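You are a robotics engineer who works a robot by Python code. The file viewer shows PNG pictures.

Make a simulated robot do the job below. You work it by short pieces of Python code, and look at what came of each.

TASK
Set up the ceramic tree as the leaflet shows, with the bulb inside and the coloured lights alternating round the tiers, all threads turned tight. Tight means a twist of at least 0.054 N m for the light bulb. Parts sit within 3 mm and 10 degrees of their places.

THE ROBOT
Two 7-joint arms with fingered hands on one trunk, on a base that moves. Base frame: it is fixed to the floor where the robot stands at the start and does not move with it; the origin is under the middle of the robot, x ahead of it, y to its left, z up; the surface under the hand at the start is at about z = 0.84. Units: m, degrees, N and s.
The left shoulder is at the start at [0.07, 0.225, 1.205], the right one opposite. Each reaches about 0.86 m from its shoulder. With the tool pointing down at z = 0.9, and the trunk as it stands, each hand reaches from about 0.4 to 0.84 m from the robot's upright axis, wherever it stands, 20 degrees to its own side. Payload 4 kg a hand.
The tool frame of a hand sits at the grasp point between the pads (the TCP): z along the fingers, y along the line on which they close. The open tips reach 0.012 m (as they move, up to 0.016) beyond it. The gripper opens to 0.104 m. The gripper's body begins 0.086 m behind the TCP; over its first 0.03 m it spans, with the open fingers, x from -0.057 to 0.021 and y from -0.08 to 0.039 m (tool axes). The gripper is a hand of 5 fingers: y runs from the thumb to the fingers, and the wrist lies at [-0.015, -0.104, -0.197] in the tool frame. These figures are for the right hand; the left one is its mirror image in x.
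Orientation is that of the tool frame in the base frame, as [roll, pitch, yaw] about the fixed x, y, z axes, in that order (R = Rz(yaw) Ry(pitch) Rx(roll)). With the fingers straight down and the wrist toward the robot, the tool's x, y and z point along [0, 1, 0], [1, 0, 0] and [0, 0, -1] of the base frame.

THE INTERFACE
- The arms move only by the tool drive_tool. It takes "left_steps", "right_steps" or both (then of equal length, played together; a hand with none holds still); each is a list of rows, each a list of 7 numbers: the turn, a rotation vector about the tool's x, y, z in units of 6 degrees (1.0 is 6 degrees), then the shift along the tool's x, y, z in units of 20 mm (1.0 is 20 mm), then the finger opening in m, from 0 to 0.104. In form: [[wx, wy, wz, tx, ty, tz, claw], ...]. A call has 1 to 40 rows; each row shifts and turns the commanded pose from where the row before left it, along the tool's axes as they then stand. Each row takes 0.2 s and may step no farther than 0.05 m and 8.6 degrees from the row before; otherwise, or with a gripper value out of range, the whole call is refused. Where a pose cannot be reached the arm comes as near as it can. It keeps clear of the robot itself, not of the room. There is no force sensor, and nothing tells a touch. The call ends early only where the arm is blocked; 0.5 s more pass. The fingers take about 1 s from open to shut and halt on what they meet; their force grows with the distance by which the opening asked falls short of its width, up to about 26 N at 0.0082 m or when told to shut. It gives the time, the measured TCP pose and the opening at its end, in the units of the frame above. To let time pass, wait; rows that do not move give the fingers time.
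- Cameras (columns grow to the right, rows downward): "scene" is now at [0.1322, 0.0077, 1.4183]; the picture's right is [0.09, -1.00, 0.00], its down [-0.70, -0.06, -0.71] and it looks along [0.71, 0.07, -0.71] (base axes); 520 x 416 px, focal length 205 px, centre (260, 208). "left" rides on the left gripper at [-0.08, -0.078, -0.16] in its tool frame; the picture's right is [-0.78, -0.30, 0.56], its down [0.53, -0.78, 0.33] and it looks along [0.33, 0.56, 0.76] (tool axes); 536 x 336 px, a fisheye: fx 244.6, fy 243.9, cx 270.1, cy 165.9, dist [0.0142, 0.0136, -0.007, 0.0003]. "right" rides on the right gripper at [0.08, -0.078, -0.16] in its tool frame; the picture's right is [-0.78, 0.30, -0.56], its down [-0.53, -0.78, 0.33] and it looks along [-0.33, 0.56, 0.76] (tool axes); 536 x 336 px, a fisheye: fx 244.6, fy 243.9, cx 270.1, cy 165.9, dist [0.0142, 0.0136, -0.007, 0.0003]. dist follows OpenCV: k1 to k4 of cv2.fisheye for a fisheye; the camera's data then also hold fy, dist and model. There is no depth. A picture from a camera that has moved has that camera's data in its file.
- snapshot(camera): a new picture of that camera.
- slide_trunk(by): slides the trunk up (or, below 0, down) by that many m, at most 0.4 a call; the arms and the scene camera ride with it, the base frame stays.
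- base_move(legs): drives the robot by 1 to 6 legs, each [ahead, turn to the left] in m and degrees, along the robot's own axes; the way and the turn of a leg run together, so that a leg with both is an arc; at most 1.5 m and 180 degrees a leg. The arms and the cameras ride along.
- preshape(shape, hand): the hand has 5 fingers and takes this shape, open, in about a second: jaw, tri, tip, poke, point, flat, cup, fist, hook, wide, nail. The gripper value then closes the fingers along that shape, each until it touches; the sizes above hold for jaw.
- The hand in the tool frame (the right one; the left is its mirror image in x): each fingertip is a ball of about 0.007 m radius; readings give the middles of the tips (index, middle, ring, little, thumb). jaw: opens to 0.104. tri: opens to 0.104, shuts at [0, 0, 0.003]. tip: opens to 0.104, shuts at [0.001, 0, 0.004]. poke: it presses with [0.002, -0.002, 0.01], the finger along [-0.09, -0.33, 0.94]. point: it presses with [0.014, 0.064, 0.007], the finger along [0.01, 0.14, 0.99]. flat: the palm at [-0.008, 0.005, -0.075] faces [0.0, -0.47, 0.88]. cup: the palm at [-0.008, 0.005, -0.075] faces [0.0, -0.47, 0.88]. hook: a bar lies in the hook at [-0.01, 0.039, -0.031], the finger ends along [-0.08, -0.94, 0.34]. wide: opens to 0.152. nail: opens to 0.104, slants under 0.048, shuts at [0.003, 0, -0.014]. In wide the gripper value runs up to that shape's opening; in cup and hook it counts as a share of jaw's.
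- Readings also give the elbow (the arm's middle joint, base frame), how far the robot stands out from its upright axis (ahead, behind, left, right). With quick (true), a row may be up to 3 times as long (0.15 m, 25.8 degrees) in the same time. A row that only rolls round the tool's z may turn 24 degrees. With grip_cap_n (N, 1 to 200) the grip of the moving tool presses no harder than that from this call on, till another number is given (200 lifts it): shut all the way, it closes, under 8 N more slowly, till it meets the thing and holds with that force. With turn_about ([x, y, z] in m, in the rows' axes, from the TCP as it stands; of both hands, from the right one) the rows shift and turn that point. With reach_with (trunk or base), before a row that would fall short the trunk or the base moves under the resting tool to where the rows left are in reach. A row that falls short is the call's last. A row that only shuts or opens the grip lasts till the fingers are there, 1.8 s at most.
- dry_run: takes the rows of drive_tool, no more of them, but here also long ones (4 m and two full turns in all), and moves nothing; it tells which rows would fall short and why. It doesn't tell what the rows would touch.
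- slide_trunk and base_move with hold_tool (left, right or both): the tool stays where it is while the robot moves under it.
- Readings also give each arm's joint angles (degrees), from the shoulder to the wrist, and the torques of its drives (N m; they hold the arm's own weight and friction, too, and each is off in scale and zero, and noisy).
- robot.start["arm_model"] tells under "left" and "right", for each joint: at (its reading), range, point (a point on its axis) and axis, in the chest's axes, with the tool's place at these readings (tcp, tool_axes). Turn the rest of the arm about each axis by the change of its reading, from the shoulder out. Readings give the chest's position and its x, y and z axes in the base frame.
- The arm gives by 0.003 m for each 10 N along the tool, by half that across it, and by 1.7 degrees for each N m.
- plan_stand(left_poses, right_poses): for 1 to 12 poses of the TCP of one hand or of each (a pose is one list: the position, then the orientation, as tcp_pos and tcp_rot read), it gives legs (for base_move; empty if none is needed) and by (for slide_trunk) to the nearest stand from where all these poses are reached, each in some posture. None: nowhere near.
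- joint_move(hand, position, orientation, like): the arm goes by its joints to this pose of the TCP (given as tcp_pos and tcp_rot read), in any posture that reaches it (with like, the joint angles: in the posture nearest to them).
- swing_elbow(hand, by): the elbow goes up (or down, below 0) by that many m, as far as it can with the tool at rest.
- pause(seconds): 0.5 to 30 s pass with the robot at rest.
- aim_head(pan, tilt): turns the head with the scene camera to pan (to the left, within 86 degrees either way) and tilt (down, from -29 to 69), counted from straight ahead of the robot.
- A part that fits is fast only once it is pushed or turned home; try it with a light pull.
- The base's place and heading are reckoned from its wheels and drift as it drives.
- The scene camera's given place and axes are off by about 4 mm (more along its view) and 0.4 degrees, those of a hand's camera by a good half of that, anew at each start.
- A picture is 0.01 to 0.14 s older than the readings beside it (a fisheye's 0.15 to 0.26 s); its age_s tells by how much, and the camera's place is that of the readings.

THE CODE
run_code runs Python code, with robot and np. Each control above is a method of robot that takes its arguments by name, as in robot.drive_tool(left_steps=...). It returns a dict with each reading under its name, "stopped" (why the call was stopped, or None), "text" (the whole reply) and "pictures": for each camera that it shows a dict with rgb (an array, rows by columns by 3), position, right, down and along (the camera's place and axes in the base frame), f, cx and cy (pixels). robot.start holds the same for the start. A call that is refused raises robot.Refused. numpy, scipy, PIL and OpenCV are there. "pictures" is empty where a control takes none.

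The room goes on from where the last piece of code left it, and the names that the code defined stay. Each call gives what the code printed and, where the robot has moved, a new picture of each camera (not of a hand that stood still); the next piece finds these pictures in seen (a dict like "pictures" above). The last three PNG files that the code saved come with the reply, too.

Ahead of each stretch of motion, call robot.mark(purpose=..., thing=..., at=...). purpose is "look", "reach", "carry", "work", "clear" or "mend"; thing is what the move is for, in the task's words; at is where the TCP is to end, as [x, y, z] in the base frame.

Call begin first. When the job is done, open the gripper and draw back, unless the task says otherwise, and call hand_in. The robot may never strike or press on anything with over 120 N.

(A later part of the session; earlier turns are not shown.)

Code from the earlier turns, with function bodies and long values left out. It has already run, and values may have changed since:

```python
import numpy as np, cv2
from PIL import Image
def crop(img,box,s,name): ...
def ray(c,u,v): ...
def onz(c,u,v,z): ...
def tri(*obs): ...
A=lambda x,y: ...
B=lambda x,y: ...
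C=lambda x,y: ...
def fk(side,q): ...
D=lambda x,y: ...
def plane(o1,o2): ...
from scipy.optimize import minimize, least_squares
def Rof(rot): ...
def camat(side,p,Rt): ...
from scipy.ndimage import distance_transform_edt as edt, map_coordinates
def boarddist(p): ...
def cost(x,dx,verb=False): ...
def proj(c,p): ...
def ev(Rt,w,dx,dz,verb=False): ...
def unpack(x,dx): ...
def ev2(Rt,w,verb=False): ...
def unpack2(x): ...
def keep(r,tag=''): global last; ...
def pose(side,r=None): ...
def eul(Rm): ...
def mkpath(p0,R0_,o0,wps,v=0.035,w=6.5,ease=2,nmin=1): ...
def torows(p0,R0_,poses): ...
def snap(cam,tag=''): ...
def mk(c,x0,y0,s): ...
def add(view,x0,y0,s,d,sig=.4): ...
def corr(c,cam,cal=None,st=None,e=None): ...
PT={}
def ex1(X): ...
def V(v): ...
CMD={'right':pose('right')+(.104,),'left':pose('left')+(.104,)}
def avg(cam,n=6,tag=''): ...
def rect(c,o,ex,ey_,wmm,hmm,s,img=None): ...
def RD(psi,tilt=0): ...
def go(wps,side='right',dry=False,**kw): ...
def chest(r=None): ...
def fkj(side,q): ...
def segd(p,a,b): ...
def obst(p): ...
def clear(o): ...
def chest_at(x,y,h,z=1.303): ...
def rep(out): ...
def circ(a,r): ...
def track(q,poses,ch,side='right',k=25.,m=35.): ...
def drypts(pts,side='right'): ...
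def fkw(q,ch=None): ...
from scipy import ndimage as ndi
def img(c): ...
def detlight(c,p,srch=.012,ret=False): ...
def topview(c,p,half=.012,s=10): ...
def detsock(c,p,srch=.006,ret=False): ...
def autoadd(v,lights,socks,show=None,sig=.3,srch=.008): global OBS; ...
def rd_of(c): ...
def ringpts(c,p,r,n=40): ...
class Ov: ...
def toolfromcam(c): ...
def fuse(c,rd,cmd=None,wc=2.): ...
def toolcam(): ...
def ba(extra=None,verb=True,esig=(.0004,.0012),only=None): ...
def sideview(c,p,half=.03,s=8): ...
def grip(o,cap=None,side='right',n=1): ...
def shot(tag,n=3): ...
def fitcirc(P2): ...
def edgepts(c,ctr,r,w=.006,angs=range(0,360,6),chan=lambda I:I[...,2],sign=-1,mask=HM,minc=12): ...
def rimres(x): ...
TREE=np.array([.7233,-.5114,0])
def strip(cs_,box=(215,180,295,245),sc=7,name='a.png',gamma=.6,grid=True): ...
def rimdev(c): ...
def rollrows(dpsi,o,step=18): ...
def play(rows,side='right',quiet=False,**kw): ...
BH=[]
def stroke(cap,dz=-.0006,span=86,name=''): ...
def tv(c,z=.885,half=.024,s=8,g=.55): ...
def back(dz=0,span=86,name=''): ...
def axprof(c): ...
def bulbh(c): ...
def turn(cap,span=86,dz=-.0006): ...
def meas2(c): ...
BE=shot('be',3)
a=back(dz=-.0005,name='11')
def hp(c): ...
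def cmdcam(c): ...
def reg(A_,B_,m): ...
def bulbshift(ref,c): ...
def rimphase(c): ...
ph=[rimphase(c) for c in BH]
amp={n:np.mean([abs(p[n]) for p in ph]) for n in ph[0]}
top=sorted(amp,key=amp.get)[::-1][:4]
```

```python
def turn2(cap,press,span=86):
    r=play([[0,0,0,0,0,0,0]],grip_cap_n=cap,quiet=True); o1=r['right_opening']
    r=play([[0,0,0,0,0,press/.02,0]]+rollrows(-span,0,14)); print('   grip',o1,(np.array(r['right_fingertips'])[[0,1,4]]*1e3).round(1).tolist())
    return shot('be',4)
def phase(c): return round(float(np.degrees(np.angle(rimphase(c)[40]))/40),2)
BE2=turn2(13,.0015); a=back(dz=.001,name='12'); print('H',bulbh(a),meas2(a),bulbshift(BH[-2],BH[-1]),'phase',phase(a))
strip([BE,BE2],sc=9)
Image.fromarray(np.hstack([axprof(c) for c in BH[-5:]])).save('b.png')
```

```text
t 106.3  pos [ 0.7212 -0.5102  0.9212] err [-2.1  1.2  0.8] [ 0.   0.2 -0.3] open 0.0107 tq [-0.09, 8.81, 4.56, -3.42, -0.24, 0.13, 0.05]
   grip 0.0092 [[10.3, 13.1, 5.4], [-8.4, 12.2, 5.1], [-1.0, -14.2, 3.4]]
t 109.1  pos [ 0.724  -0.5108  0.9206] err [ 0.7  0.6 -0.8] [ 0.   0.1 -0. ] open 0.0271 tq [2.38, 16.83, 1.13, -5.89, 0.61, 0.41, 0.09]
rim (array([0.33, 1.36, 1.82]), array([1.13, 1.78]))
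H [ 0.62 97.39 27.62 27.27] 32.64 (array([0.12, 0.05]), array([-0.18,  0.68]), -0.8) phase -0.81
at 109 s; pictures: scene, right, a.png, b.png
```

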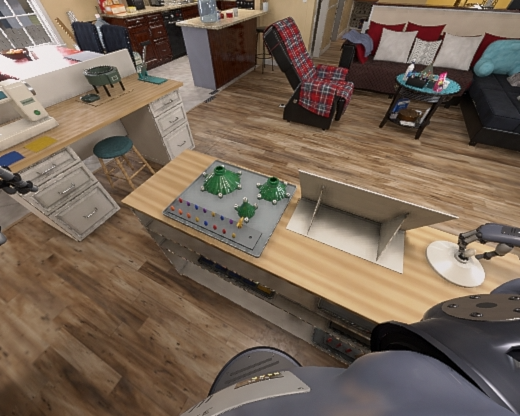

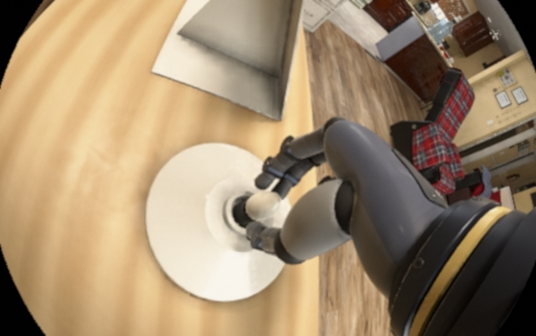

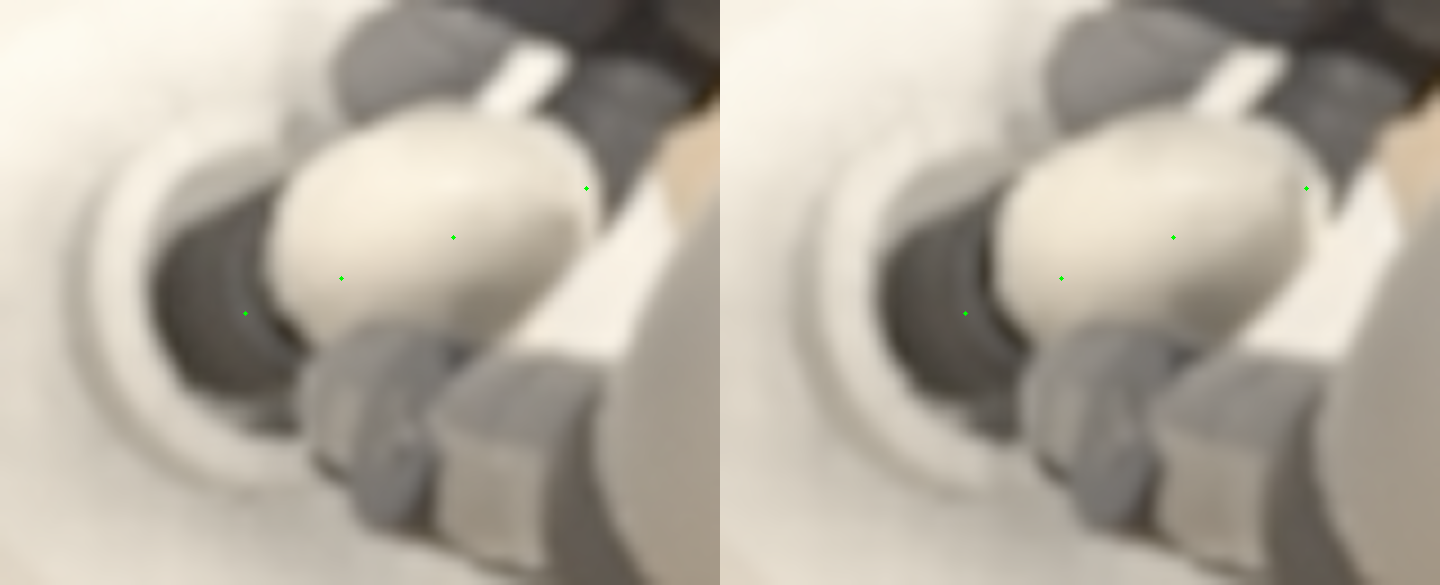

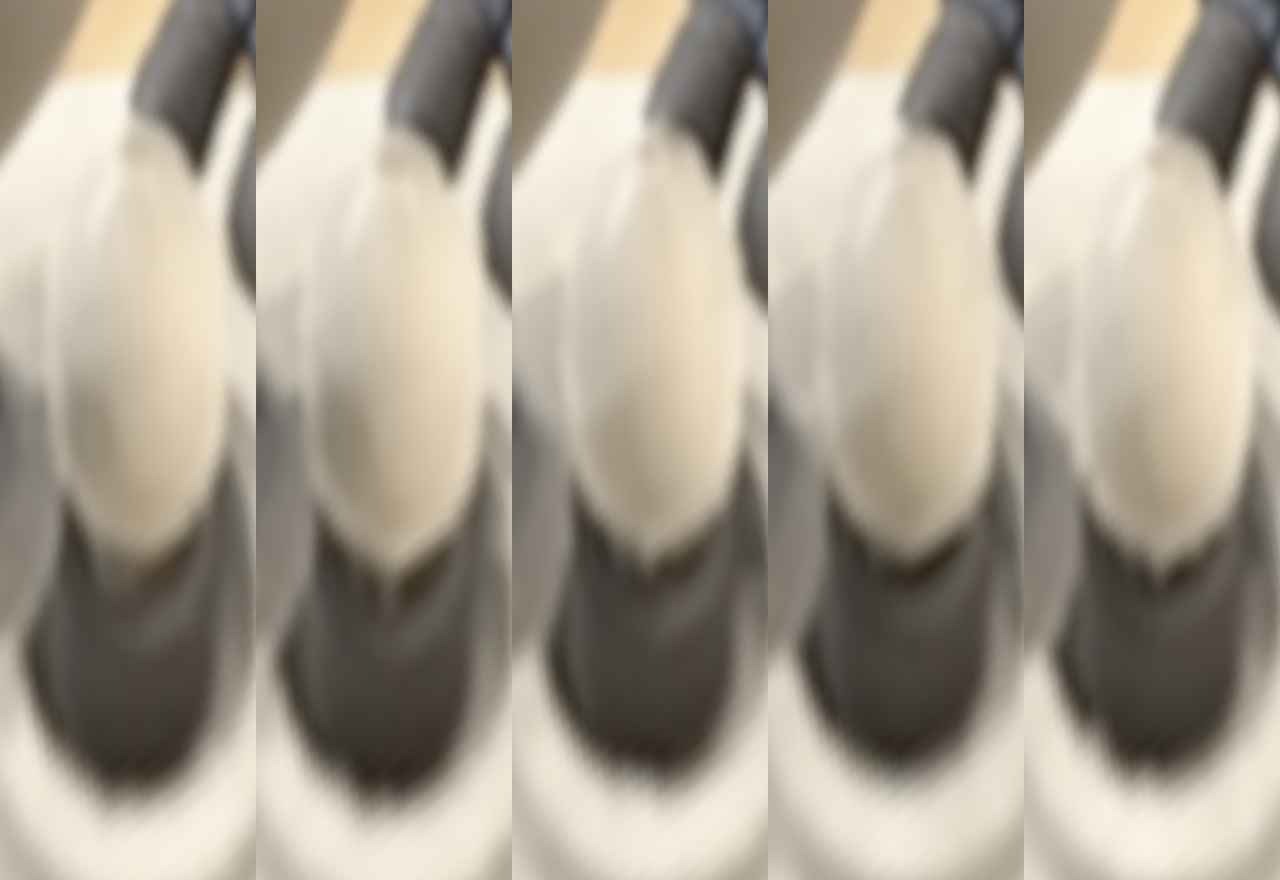

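```python
BE3=turn2(13,.0015); a=back(dz=.0015,name='13'); print('H',bulbh(a),meas2(a),bulbshift(BH[-2],BH[-1]),'phase',phase(a))
strip([BE2,BE3],sc=9)
Image.fromarray(np.hstack([axprof(c) for c in BH[-5:]])).save('b.png')
```

```text
t 112.7  pos [ 0.7215 -0.5117  0.9191] err [-1.8 -0.3 -0.8] [ 0.1 -0.1 -0.3] open 0.0135 tq [0.76, 8.11, 4.02, -2.76, -0.19, 0.18, 0.09]
   grip 0.0166 [[8.6, 12.9, 4.1], [-8.8, 11.5, 3.9], [0.1, -15.3, 3.8]]
t 115.3  pos [ 0.7233 -0.5116  0.9212] err [ 0.  -0.2 -0.2] [ 0.2 -0.2  0.3] open 0.025 tq [2.27, 16.52, 0.89, -5.64, 0.71, 0.39, 0.04]
rim (array([-0.  ,  0.95,  1.78]), array([0.78, 1.36]))
H [-0.12 98.37 27.49 27.37] 33.0 (array([-0.14,  0.51]), array([-0.39,  0.61]), -0.42) phase -0.8
at 115 s; pictures: scene, a.png, b.png
```

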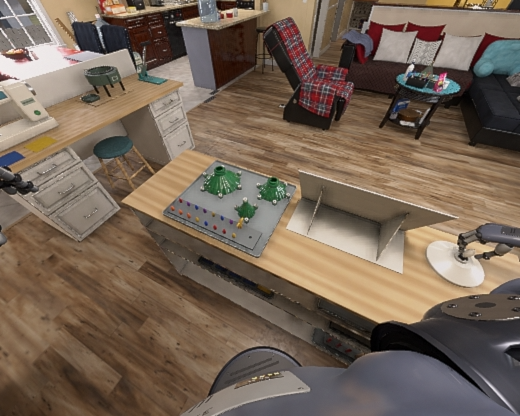

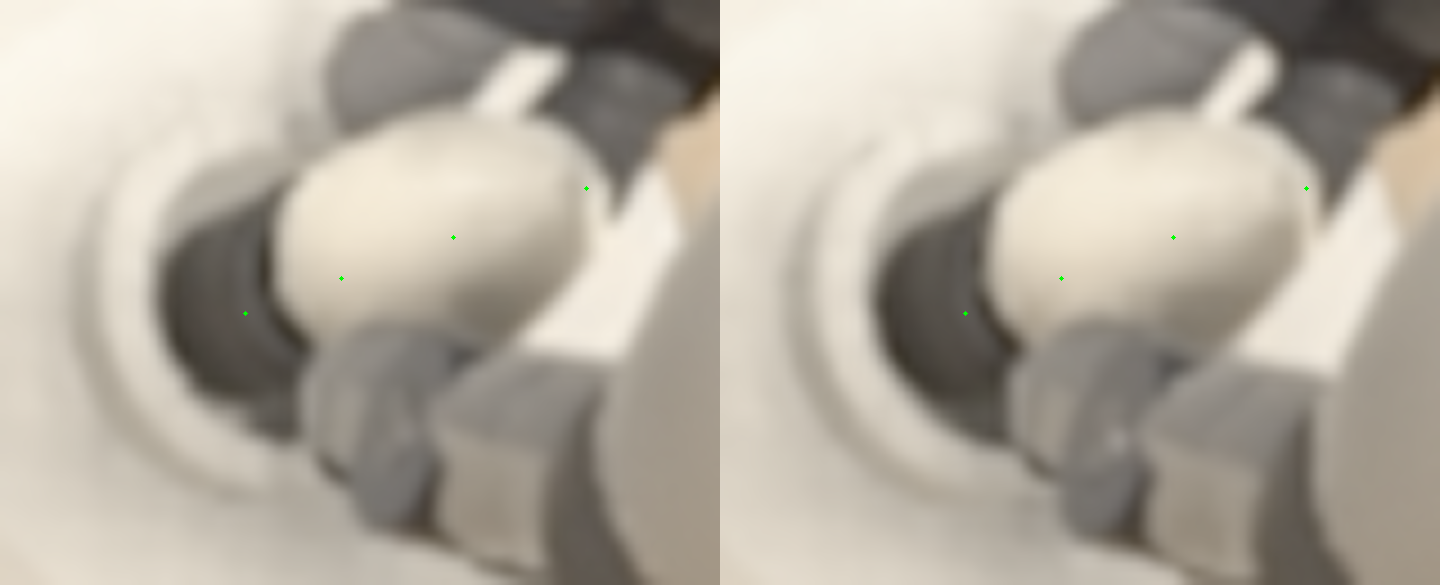

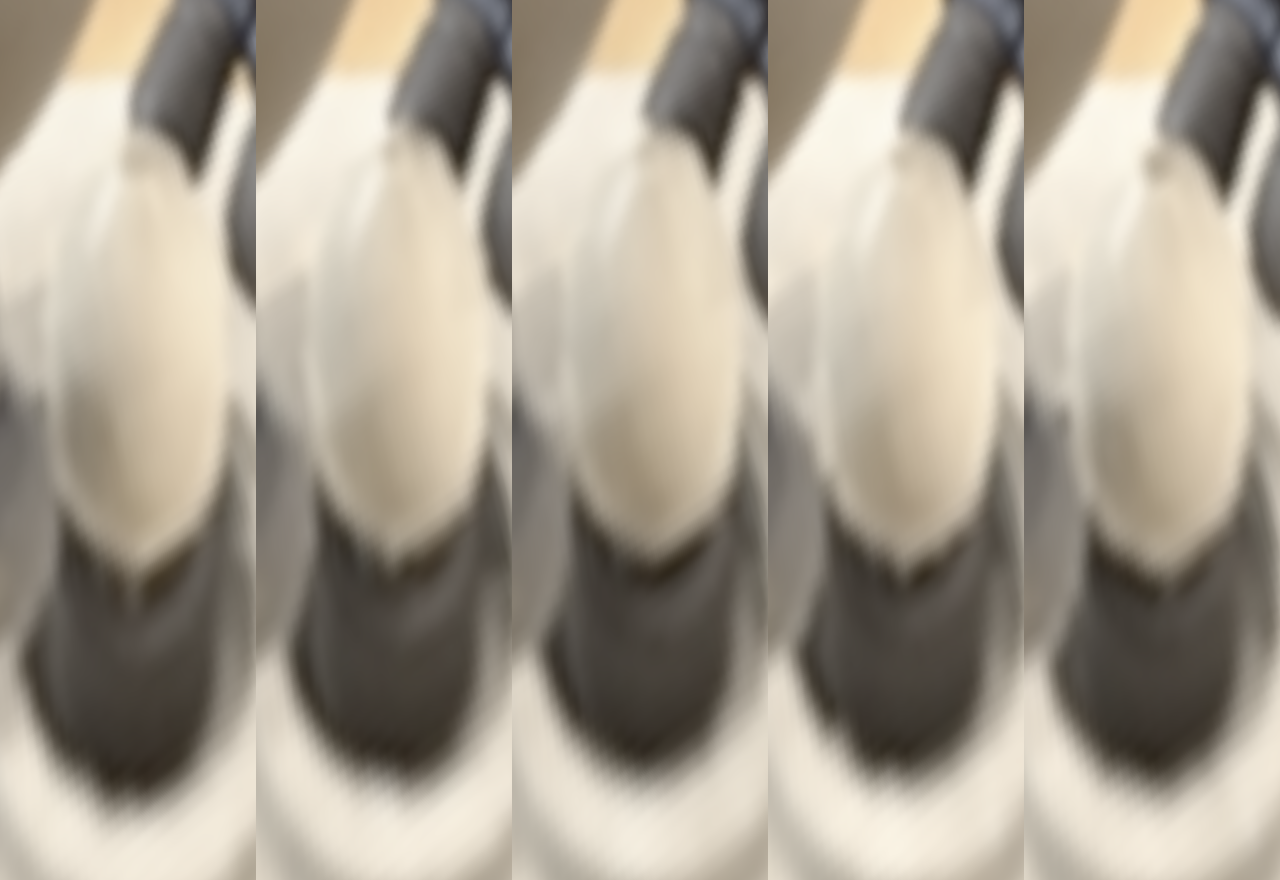

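```python
BE4=turn2(13,.0015); a=back(dz=.0012,name='14'); print('H',bulbh(a),meas2(a),bulbshift(BH[-2],BH[-1]),bulbshift(BH[-4],BH[-1]),'phase',phase(a))
strip([BE3,BE4],sc=9)
Image.fromarray(np.hstack([axprof(c) for c in BH[-5:]])).save('b.png')
```

```text
t 118.5  pos [ 0.721  -0.5111  0.9195] err [-2.3  0.3 -0.4] [-0.  -0.1 -0. ] open 0.0136 tq [-0.35, 8.96, 4.21, -3.99, -0.38, 0.22, 0.05]
   grip 0.0152 [[9.0, 13.2, 3.5], [-9.3, 11.4, 3.6], [-1.2, -14.9, 3.4]]
t 121.2  pos [ 0.7236 -0.5116  0.9213] err [ 0.3 -0.2  0.2] [ 0.3 -0.2  0.2] open 0.0252 tq [2.61, 16.76, 0.88, -5.68, 0.5, 0.34, 0.08]
rim (array([0.07, 1.3 , 1.75]), array([0.84, 1.72]))
H [ 0.75 97.55 26.65 26.55] 32.62 (array([ 0.24, -0.64]), array([-0.09, -0.49]), -0.58) (array([ 0.21, -0.06]), array([-0.68,  0.77]), -1.78) phase -1.2
at 121 s; pictures: scene, a.png, b.png
```

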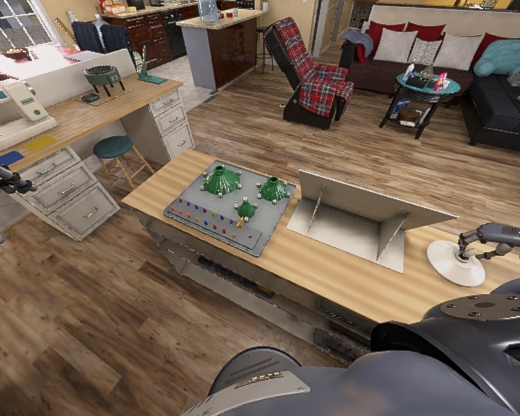

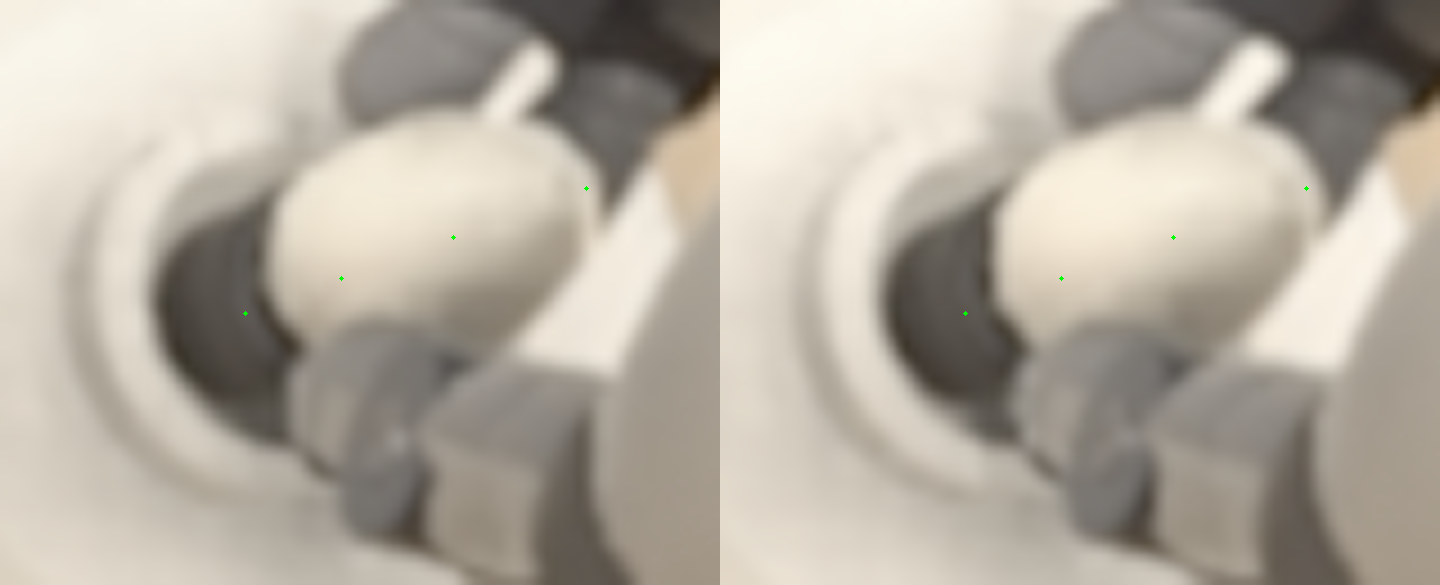

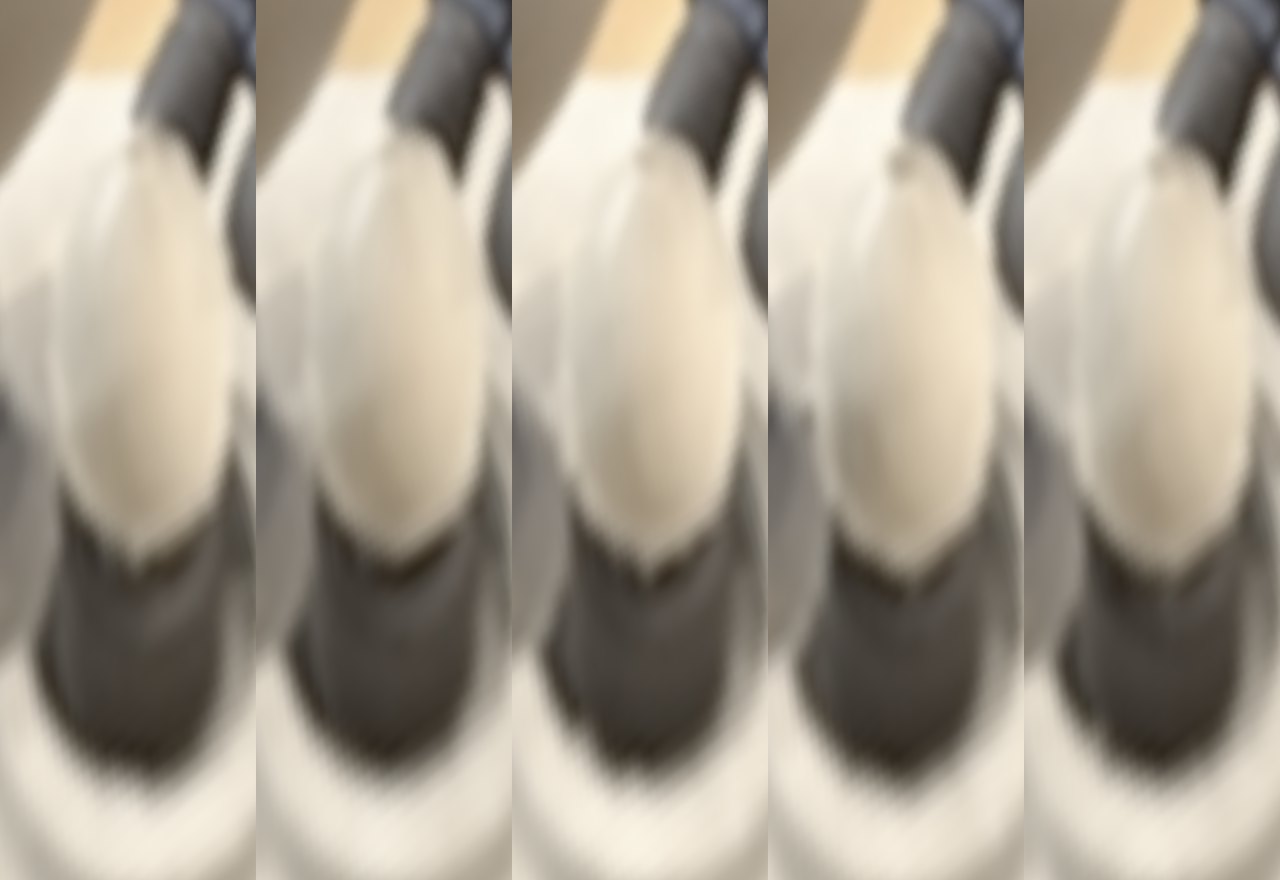

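```python
BEs=[BE4]
for i in range(3):
    BEs.append(turn2(13,.0015)); a=back(dz=.001,name=str(15+i)); s_=bulbshift(BH[-2],BH[-1]); ph_=phase(a); print('H',bulbh(a),meas2(a),s_,'phase',ph_)
    if s_[2]>-.25 or abs(ph_+1)>1.2: break
strip(BEs[-2:],sc=9)
Image.fromarray(np.hstack([axprof(c) for c in BH[-5:]])).save('b.png')
```

```text
t 124.5  pos [ 0.7215 -0.5145  0.9195] err [-1.8 -3.1 -0.1] [ 0.1  0.1 -0.3] open 0.0103 tq [1.04, 7.1, 5.5, -1.26, 0.07, 0.84, 0.23]
   grip 0.0142 [[9.7, 14.6, 5.1], [-8.8, 5.9, 0.7], [-4.8, -12.0, 2.2]]
t 127.3  pos [ 0.723  -0.5121  0.9209] err [-0.3 -0.7  0.3] [-0.1  0.   0.2] open 0.0275 tq [1.54, 17.02, 0.75, -5.43, 0.65, 0.46, -0.05]
rim (array([0.35, 4.  , 0.92]), array([0.74, 4.22]))
H [ 3.25 96.24 25.82 25.49] 31.38 (array([ 0.03, -2.53]), array([-0.44, -2.64]), -0.62) phase 0.85
at 127 s; pictures: scene, a.png, b.png
```

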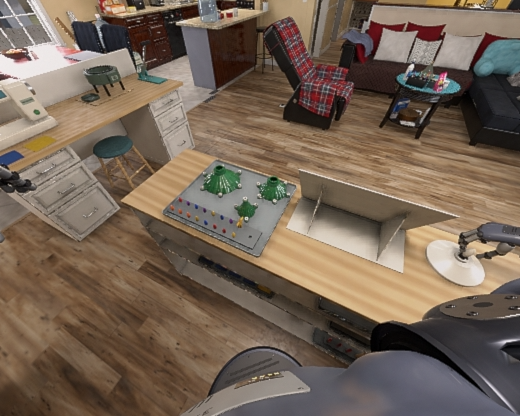

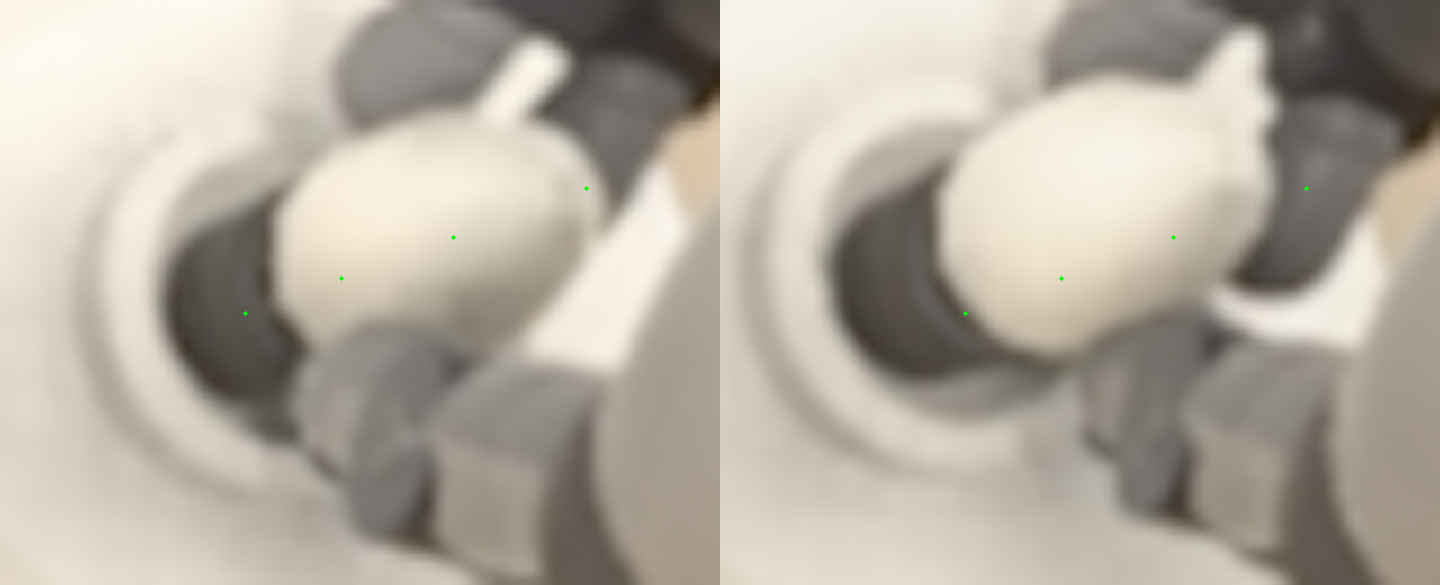

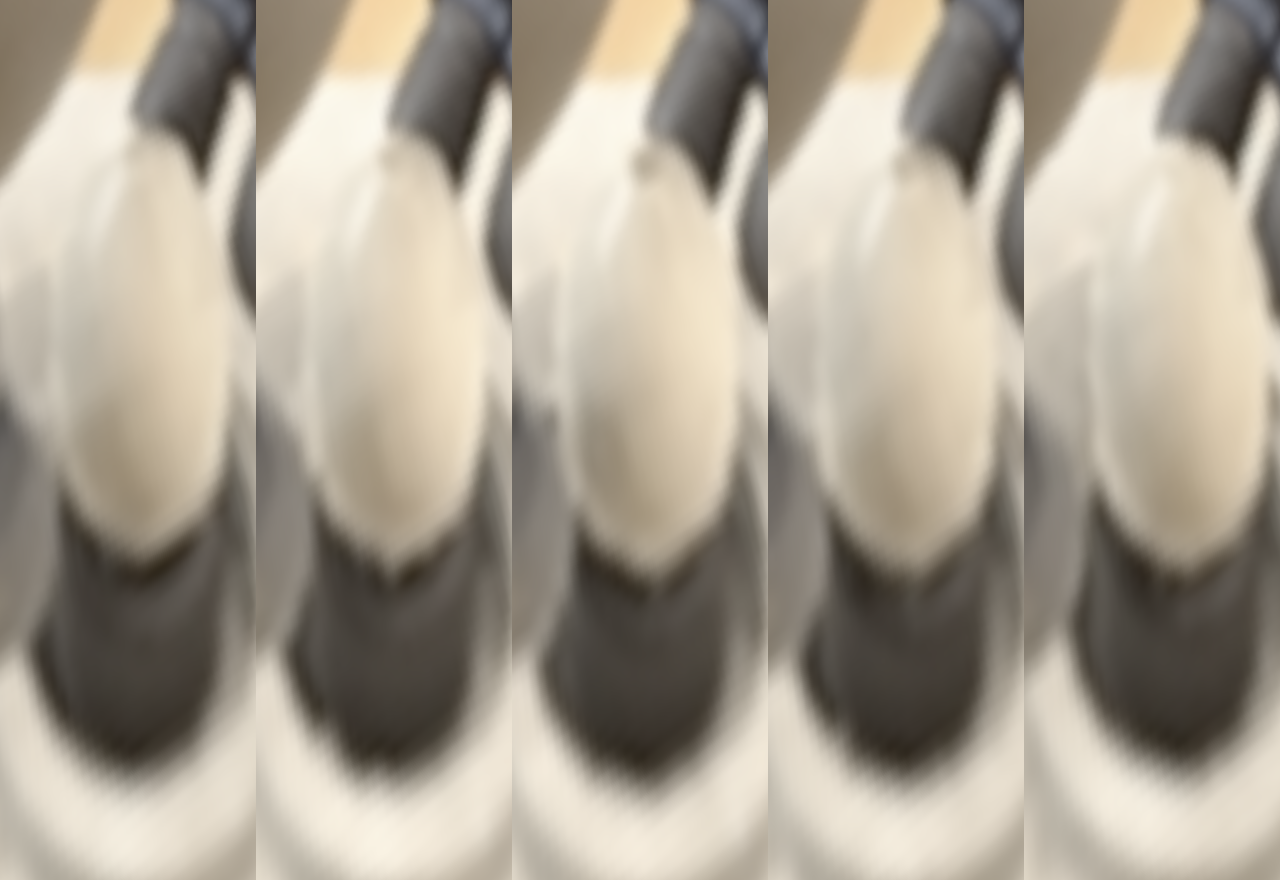

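```python
def wrench(rd,rd0):
    cp,cR=chest(rd); p,Rm,pts,J=fkj('right',rd['right_joint angles']); dt=np.array(rd['right_joint torques'])-np.array(rd0['right_joint torques'])
    sg=np.array([.5,.6,.4,.5,.08,.1,.04]); w=np.linalg.lstsq(np.vstack([J.T/sg[:,None],np.diag([0,0,0,1/.1,1/.1,0])]),np.r_[dt/sg,np.zeros(6)],rcond=None)[0]
    return (cR@w[:3]).round(1),(cR@w[3:]).round(3)
for c in (BE,BE2,BE3,BEs[-1]): print(wrench(c['rd'],BE4['rd']))
pc=CMD['right'][0]+[0,.0027,0]
r=go([(pc,CMD['right'][1],.026)]); c0=shot('pre',4); print(rimdev(c0),phase(c0))
play([[0,0,0,0,0,0,0]],grip_cap_n=15); c1=shot('g',3)
play([[0,0,0,0,0,.0015/.02,0],[0,0,0,0,0,.0015/.02,0]]+rollrows(-22,0,6)); c2=shot('tw',6)
for c in (c1,c2): print(rimdev(c),phase(c),(np.array(c['rd']['right_fingertips'])[[0,1,4]]*1e3).round(1).tolist(),wrench(c['rd'],c0['rd']))
strip([c1,c2],sc=9)
```

```text
(array([-2.3,  0.9,  4.5]), array([-0.026,  0.03 , -0.004]))
(array([-1.6,  0.8,  1.4]), array([-0.054,  0.036, -0.066]))
(array([-1. ,  1.3, -0.5]), array([-0.07 ,  0.029, -0.115]))
(array([-3.3,  5.1,  3. ]), array([-0.07 ,  0.042, -0.167]))
t 128.0 stopped None pos [ 0.7246 -0.5094  0.9208] err mm [ 1.3 -0.7  0.2] deg [ 0.   0.1 -0. ] open 0.0275 q [22.6, 86.8, -90.5, 31.2, 11.7, 72.4, 60.7]
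(array([-0.48,  3.24,  0.5 ]), array([-0.27,  3.35])) 1.16
t 129.1  pos [ 0.724  -0.509   0.9209] err [ 0.7 -0.3  0.3] [ 0.   0.1 -0. ] open 0.015 tq [1.58, 16.3, 1.11, -5.4, 0.73, 0.55, 0.01]
t 130.9  pos [ 0.7227 -0.5073  0.919 ] err [-0.6  1.4  1.4] [ 0.1 -0.1  0.4] open 0.0141 tq [1.46, 15.81, 1.52, -4.71, 0.55, -0.43, 0.01]
(array([-0.72,  3.22,  0.6 ]), array([-0.46,  3.37])) 1.45 [[9.0, 15.9, 4.1], [-9.5, 11.3, 2.6], [0.1, -15.2, 2.5]] (array([ 0.2,  0.9, -0.4]), array([ 0.005, -0.002,  0.061]))
(array([ 1.07,  2.16, -1.29]), array([0.43, 2.1 ])) 1.62 [[9.2, 12.6, 3.8], [-9.6, 11.4, 2.8], [-5.3, -15.3, 1.9]] (array([ 3.2, -0.4, -5.3]), array([-0.057,  0.032, -0.098]))
at 131 s; pictures: scene, right, a.png
```

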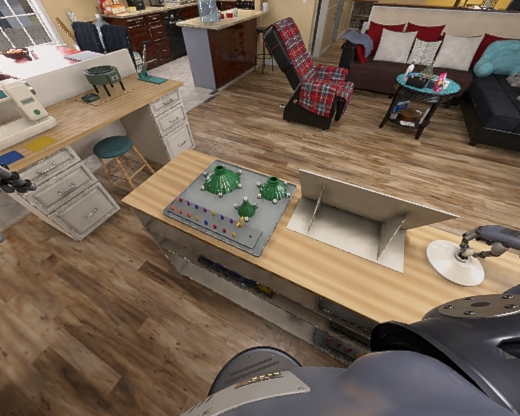

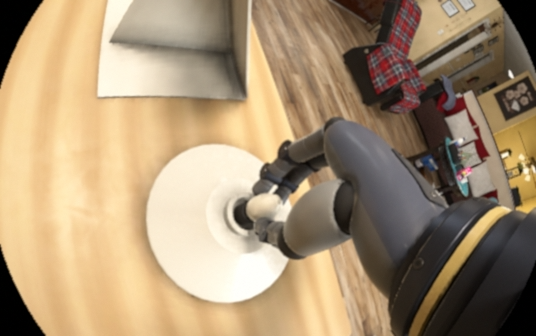

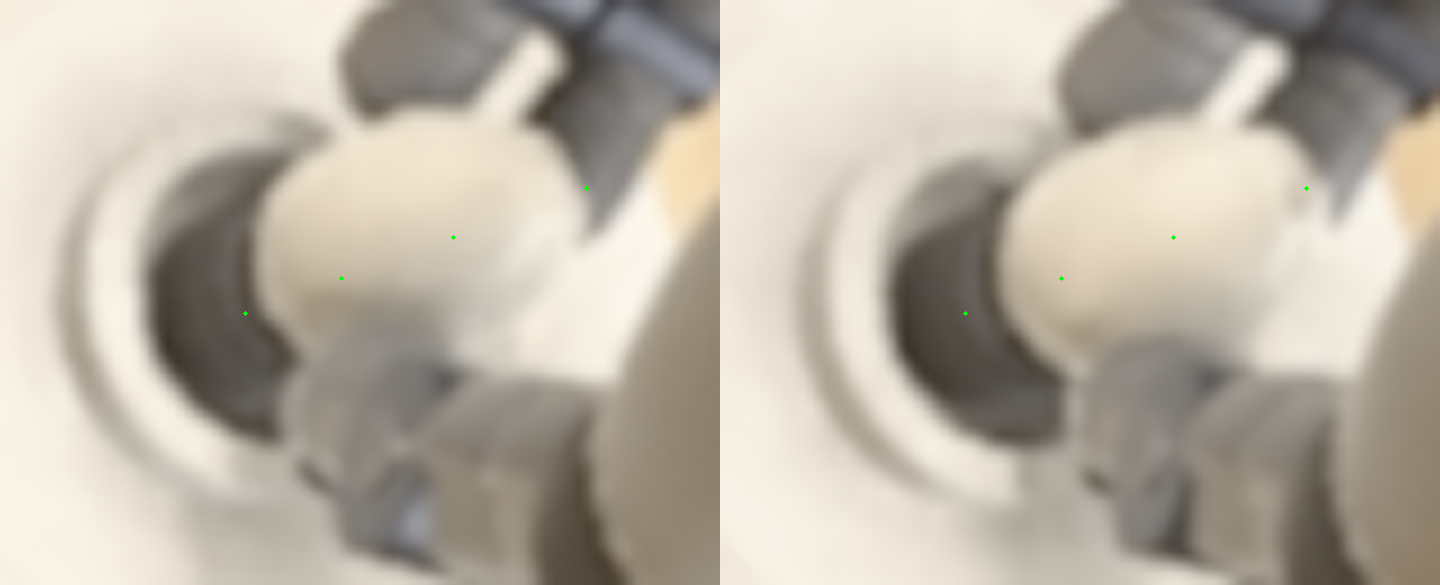

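```python
play(rollrows(-11,0,5)); c3=shot('tw2',6)
for c in (c2,c3): print(rimdev(c),phase(c),(np.array(c['rd']['right_fingertips'])[[0,1,4]]*1e3).round(1).tolist(),wrench(c['rd'],c0['rd']))
strip([c2,c3],sc=9)
```

```text
t 132.1  pos [ 0.7233 -0.5108  0.9203] err [ 0.  -2.1  2.7] [-0.2 -0.3  0.2] open 0.0124 tq [1.27, 13.45, 1.86, -2.39, 0.4, 0.69, 0.29]
(array([ 1.07,  2.16, -1.29]), array([0.43, 2.1 ])) 1.62 [[9.2, 12.6, 3.8], [-9.6, 11.4, 2.8], [-5.3, -15.3, 1.9]] (array([ 3.2, -0.4, -5.3]), array([-0.057,  0.032, -0.098]))
(array([-0.88,  5.51, -1.39]), array([-1.56,  5.55])) 1.8 [[10.3, 14.0, 4.2], [-9.6, 9.4, 3.4], [-2.8, -12.5, 2.2]] (array([-0.5,  3.6, -5.5]), array([-0.074,  0.052, -0.188]))
at 132 s; pictures: scene, right, a.png
```

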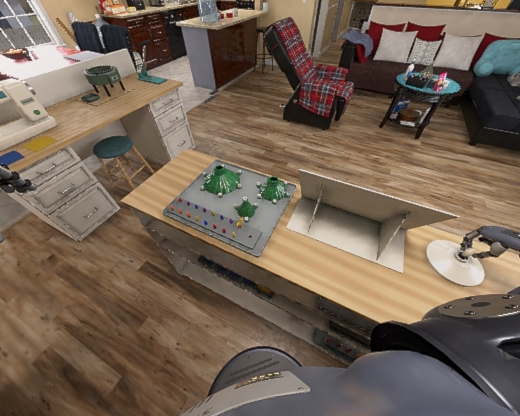

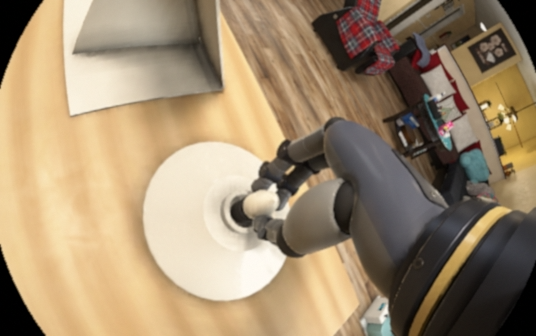

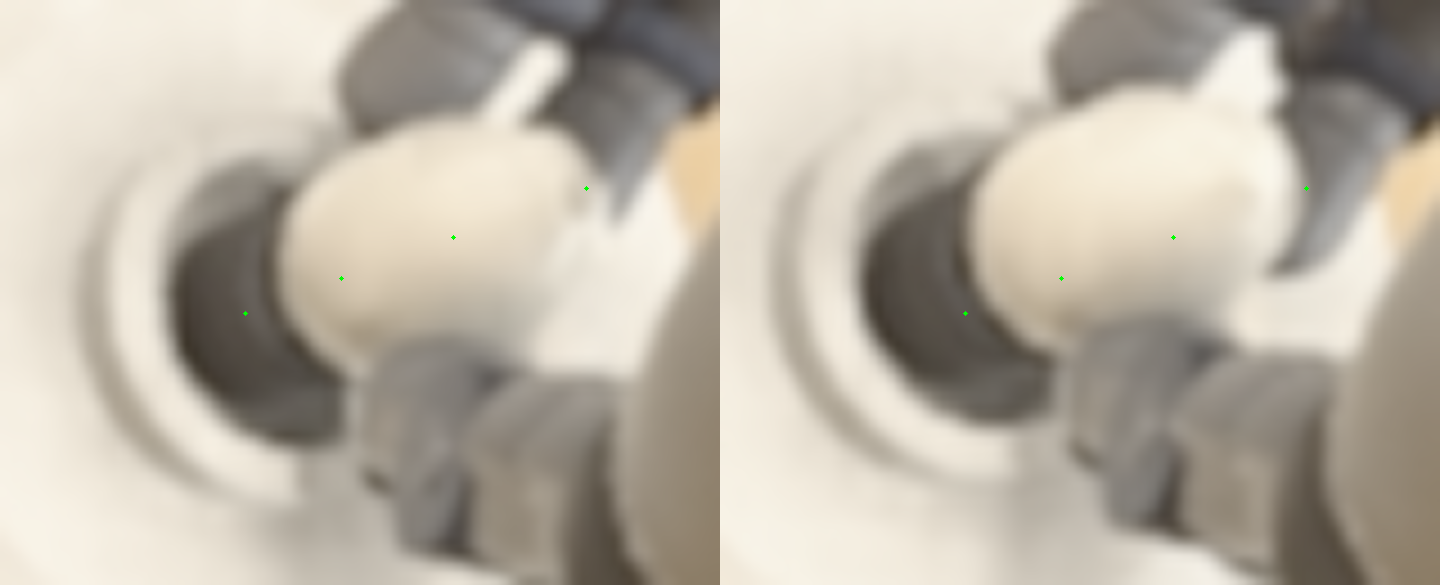

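```python
robot.mark(purpose='clear',thing='light bulb',at=[.70,-.51,.99])
p0=CMD['right'][0]
play([[0,0,0,0,0,0,.04]],grip_cap_n=200,quiet=True)
r=go([(p0+[0,0,.04],RD(42),.05),(p0+[-.004,0,.075],RD(48),.06)],v=.025)
T7=shot('base_done',6); print(rimdev(T7),phase(T7)); S6=avg('scene',6,'base_done')
crop(T7['rgb'],(140,130,300,310),5,'a.png')
Image.fromarray(np.vstack([np.hstack([sideview(V(v),np.r_[PT['bneck'][:2],.915],.05,5) for v in('L3','L1','R3')]),np.hstack([sideview(V(v),np.r_[PT['mneck'][:2],.91],.05,5) for v in('Rb1','R0','Rb0')])])).save('b.png')
```

```text
t 135.3 stopped None pos [ 0.7217 -0.509   0.9935] err mm [ 2.4 -0.3  0.9] deg [-0.1 -0.1  0. ] open 0.0589 q [20.9, 107.8, -88.1, 63.4, 19.4, 47.9, 74.0]
(array([-0.96,  3.67,  0.85]), array([-0.64,  3.69])) 0.88
at 135 s; pictures: scene, right, a.png, b.png
```

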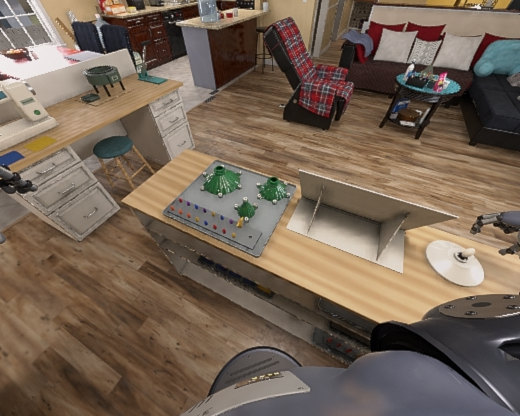

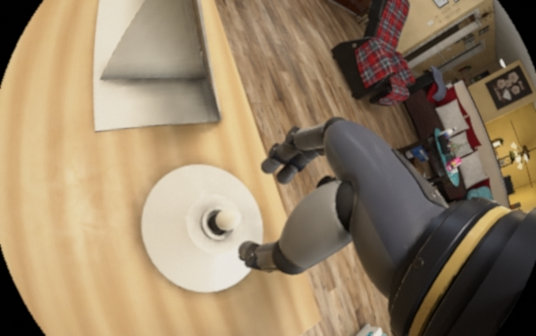

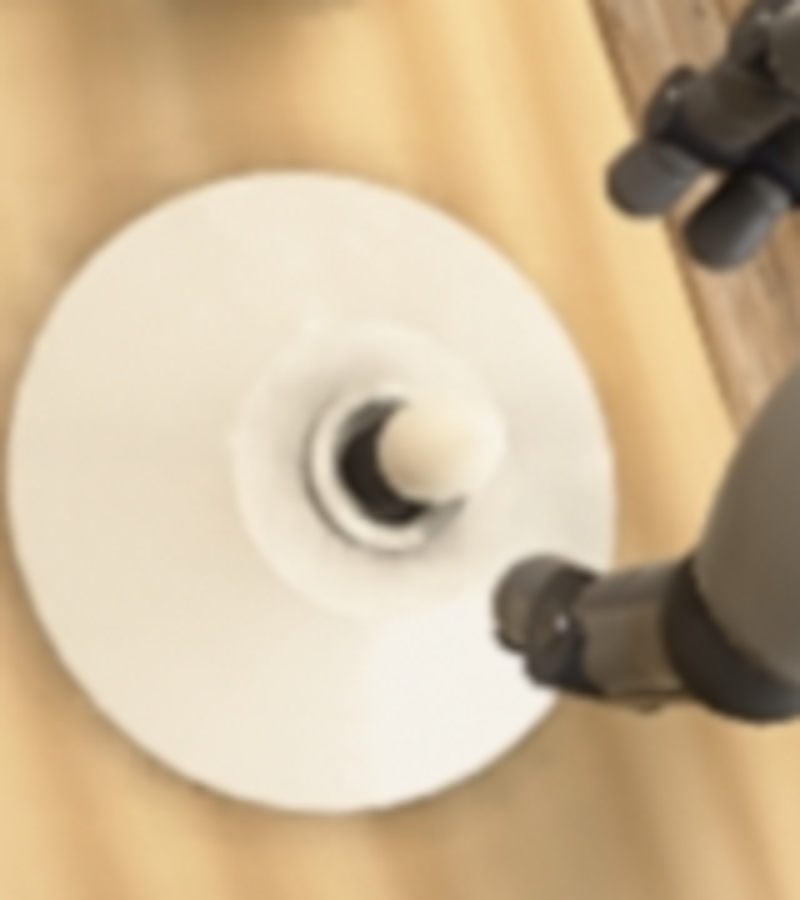

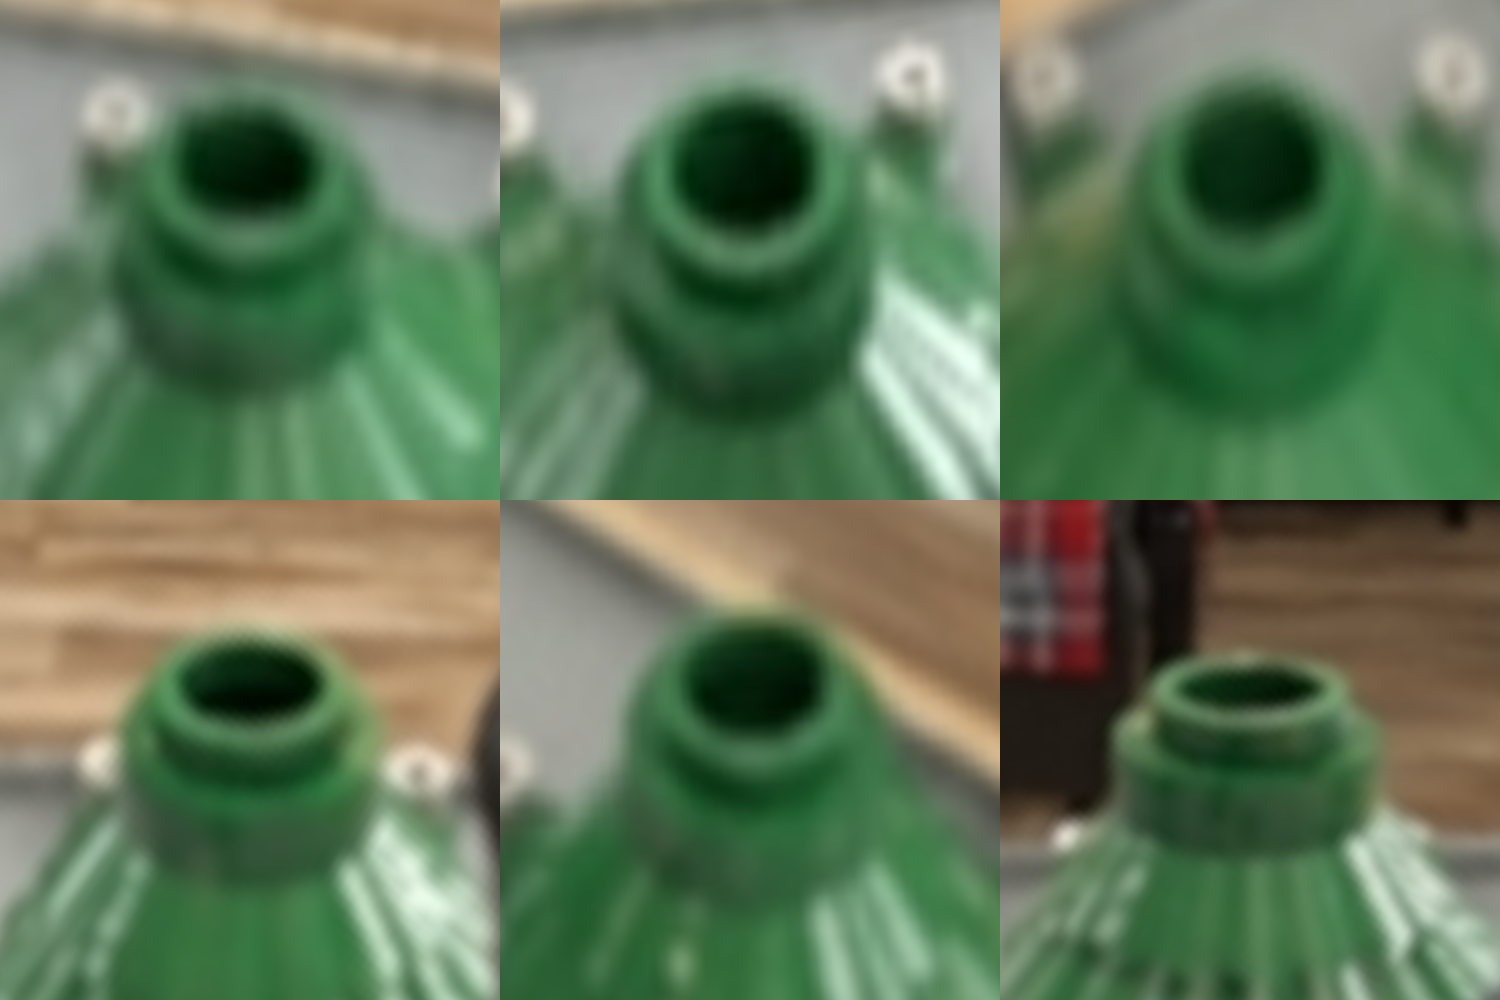

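```python
TREE=np.array([.7235,-.5078,0])
BIG=np.mean([PT['b%d'%i] for i in range(6)],0); MID=np.mean([PT['m%d'%i] for i in range(6)],0); TOP=np.mean([PT['t%d'%i] for i in range(3)],0)
for nm,cn,k in(('b',BIG,6),('m',MID,6),('t',TOP,3)):
    d=np.array([PT[nm+str(i)] for i in range(k)])-cn; print(nm,cn,np.linalg.norm(d[:,:2],axis=1).round(4),np.degrees(np.arctan2(d[:,1],d[:,0])).round(1))
print(PT['bneck'],PT['mneck'],PT['apex'])
wps=[([.60,-.50,1.0],RD(45),.065),([.465,-.335,1.0],RD(35),.07)]
poses=go(wps,dry=True); o=track(last['right_joint angles'],poses,chest(),k=0); print(rep(o),o[-1]['q'].round(),o[-1]['pts'][3])
oo=[fkw(o[-1]['q'],chest_at(.027,-.13,h)) for h in range(45,88,3)]; print(rep(oo)[:60],oo[-1]['p'])
ps=mkpath(oo[-1]['p'],oo[-1]['R'],.07,[([.58,.25,1.03],RD(60),.08),(np.r_[BIG[:2],.99],RD(52),.08),(np.r_[BIG[:2],.9185],RD(52),.08)]); o2=track(o[-1]['q'],ps,chest_at(.027,-.13,87),k=0); print(len(ps),rep(o2),o2[-1]['q'].round())
```

```text
b [0.6953 0.4324 0.8652] [0.0979 0.0982 0.0981 0.0984 0.0984 0.0979] [-149.1  -89.2  -29.3   30.9   91.1  150.9]
m [0.7465 0.1911 0.8654] [0.0731 0.0731 0.0729 0.0734 0.073  0.0731] [-149.1  -89.2  -29.1   30.9   90.8  151. ]
t [0.5881 0.2378 0.8652] [0.048  0.048  0.0478] [  90.6 -149.1  -29.3]
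[0.6944 0.4314 0.9315] [0.7444 0.191  0.925 ] [0.5883 0.2377 0.931 ]
12 rows: every row is in reach
elb 291 fore 185 wr 147 cam 117 hand 85 | err 0 22:62 109:143 -115:-89 66:142 20:36 -12:47 42:73 step 9 [  62.  143. -115.  142.   35.  -12.   43.] [ 0.2224 -0.5533  1.4156]
elb 281 fore 120 wr 86 cam 196 hand 50 | err 0 62:62 143:143 [0.4878 0.015  0.9994]
18 elb 73 fore 79 wr 70 cam 178 hand 65 | err 0 62:72 62:142 -114:-83 50:142 36:69 -49:-14 37:58 step 11 [ 64.  62. -85.  50.  69. -36.  37.]
at 135 s; pictures: scene
```

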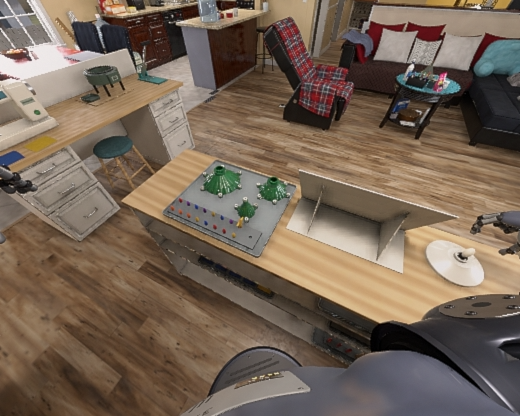

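```python
def tierclear(o,r=.107,drop=.073):
    P_=np.array([o['p']+circ(a,r)+[0,0,-drop+h] for a in range(0,360,15) for h in(0,.022)]); return obst(P_).min()
for x,y,z,psi in [(.49,-.37,.98,60),(.49,-.30,.98,70),(.48,-.33,.99,72),(.50,-.25,.98,70),(.50,-.15,.98,75)]:
    wps=[([.60,-.49,1.0],RD(52),.065),([x,y,z],RD(psi),.07)]
    ps=mkpath(*CMD['right'],wps); o=track(last['right_joint angles'],ps,chest(),k=0)
    oo=[fkw(o[-1]['q'],chest_at(.027,-.13,h)) for h in range(45,88,3)]; print((x,y,z,psi),o[-1]['q'].round(),rep(oo)[:45],'tier',round(min(map(tierclear,oo)),3),oo[-1]['p'].round(2))
    ps=mkpath(oo[-1]['p'],oo[-1]['R'],.07,[([.58,.28,1.03],RD(65),.08),(np.r_[BIG[:2],.99],RD(52),.08),(np.r_[BIG[:2],.9185],RD(52),.08)]); o2=track(o[-1]['q'],ps,chest_at(.027,-.13,87),k=0); print('    ',len(ps),rep(o2),o2[-1]['q'].round())
```

```text
(0.49, -0.37, 0.98, 60) [  39.  131. -107.  124.   26.   18.   41.] elb 294 fore 39 wr 12 cam 125 hand 21 | err 0 tier 0.002 [0.53 0.01 0.98]
     18 elb 36 fore 43 wr 17 cam 128 hand 31 | err 0 11:41 53:131 -105:-20 50:127 26:60 -61:17 23:63 step 11 [ 39.  53. -27.  50.  43. -50.  23.]
(0.49, -0.3, 0.98, 70) [ 33. 125. -95. 129.  22.  12.  43.] elb 280 fore 56 wr 35 cam 148 hand 50 | err 0 tier 0.015 [0.48 0.06 0.98]
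     18 elb 154 fore 64 wr 48 cam 156 hand 63 | err 66 -63:32 97:127 -93:22 64:130 23:110 -41:11 42:67 step 30 [-63. 127.   4.  67. 110. -13.  44.]
(0.48, -0.33, 0.99, 72) [ 32. 129. -98. 128.  20.  19.  42.] elb 302 fore 54 wr 30 cam 139 hand 45 | err 0 tier 0.013 [0.5  0.03 0.99]
     18 elb 174 fore 59 wr 39 cam 143 hand 54 | err 69 -62:31 101:129 -96:21 65:129 21:109 -37:18 43:70 step 21 [-62. 127.   4.  67. 109. -13.  45.]
(0.5, -0.25, 0.98, 70) [ 30. 120. -85. 132.  24.   3.  47.] elb 262 fore 68 wr 47 cam 162 hand 52 | err 0 tier 0.018 [0.46 0.1  0.98]
     18 elb 31 fore 46 wr 66 cam 174 hand 85 | err 0 -2:40 51:121 -84:-2 50:132 25:62 -63:3 21:66 step 22 [ 38.  51. -22.  50.  41. -51.  21.]
(0.5, -0.15, 0.98, 75) [  6. 110. -52. 135.  29. -11.  51.] elb 225 fore 90 wr 69 cam 185 hand 62 | err 0 tier 0.03 [0.39 0.18 0.98]
     18 elb 166 fore 116 wr 99 cam 199 hand 121 | err 72 -61:13 99:127 -55:21 66:135 29:108 -38:-10 43:68 step 23 [-61. 127.   4.  68. 108. -13.  45.]
at 135 s; pictures: none, as the robot has not moved
```

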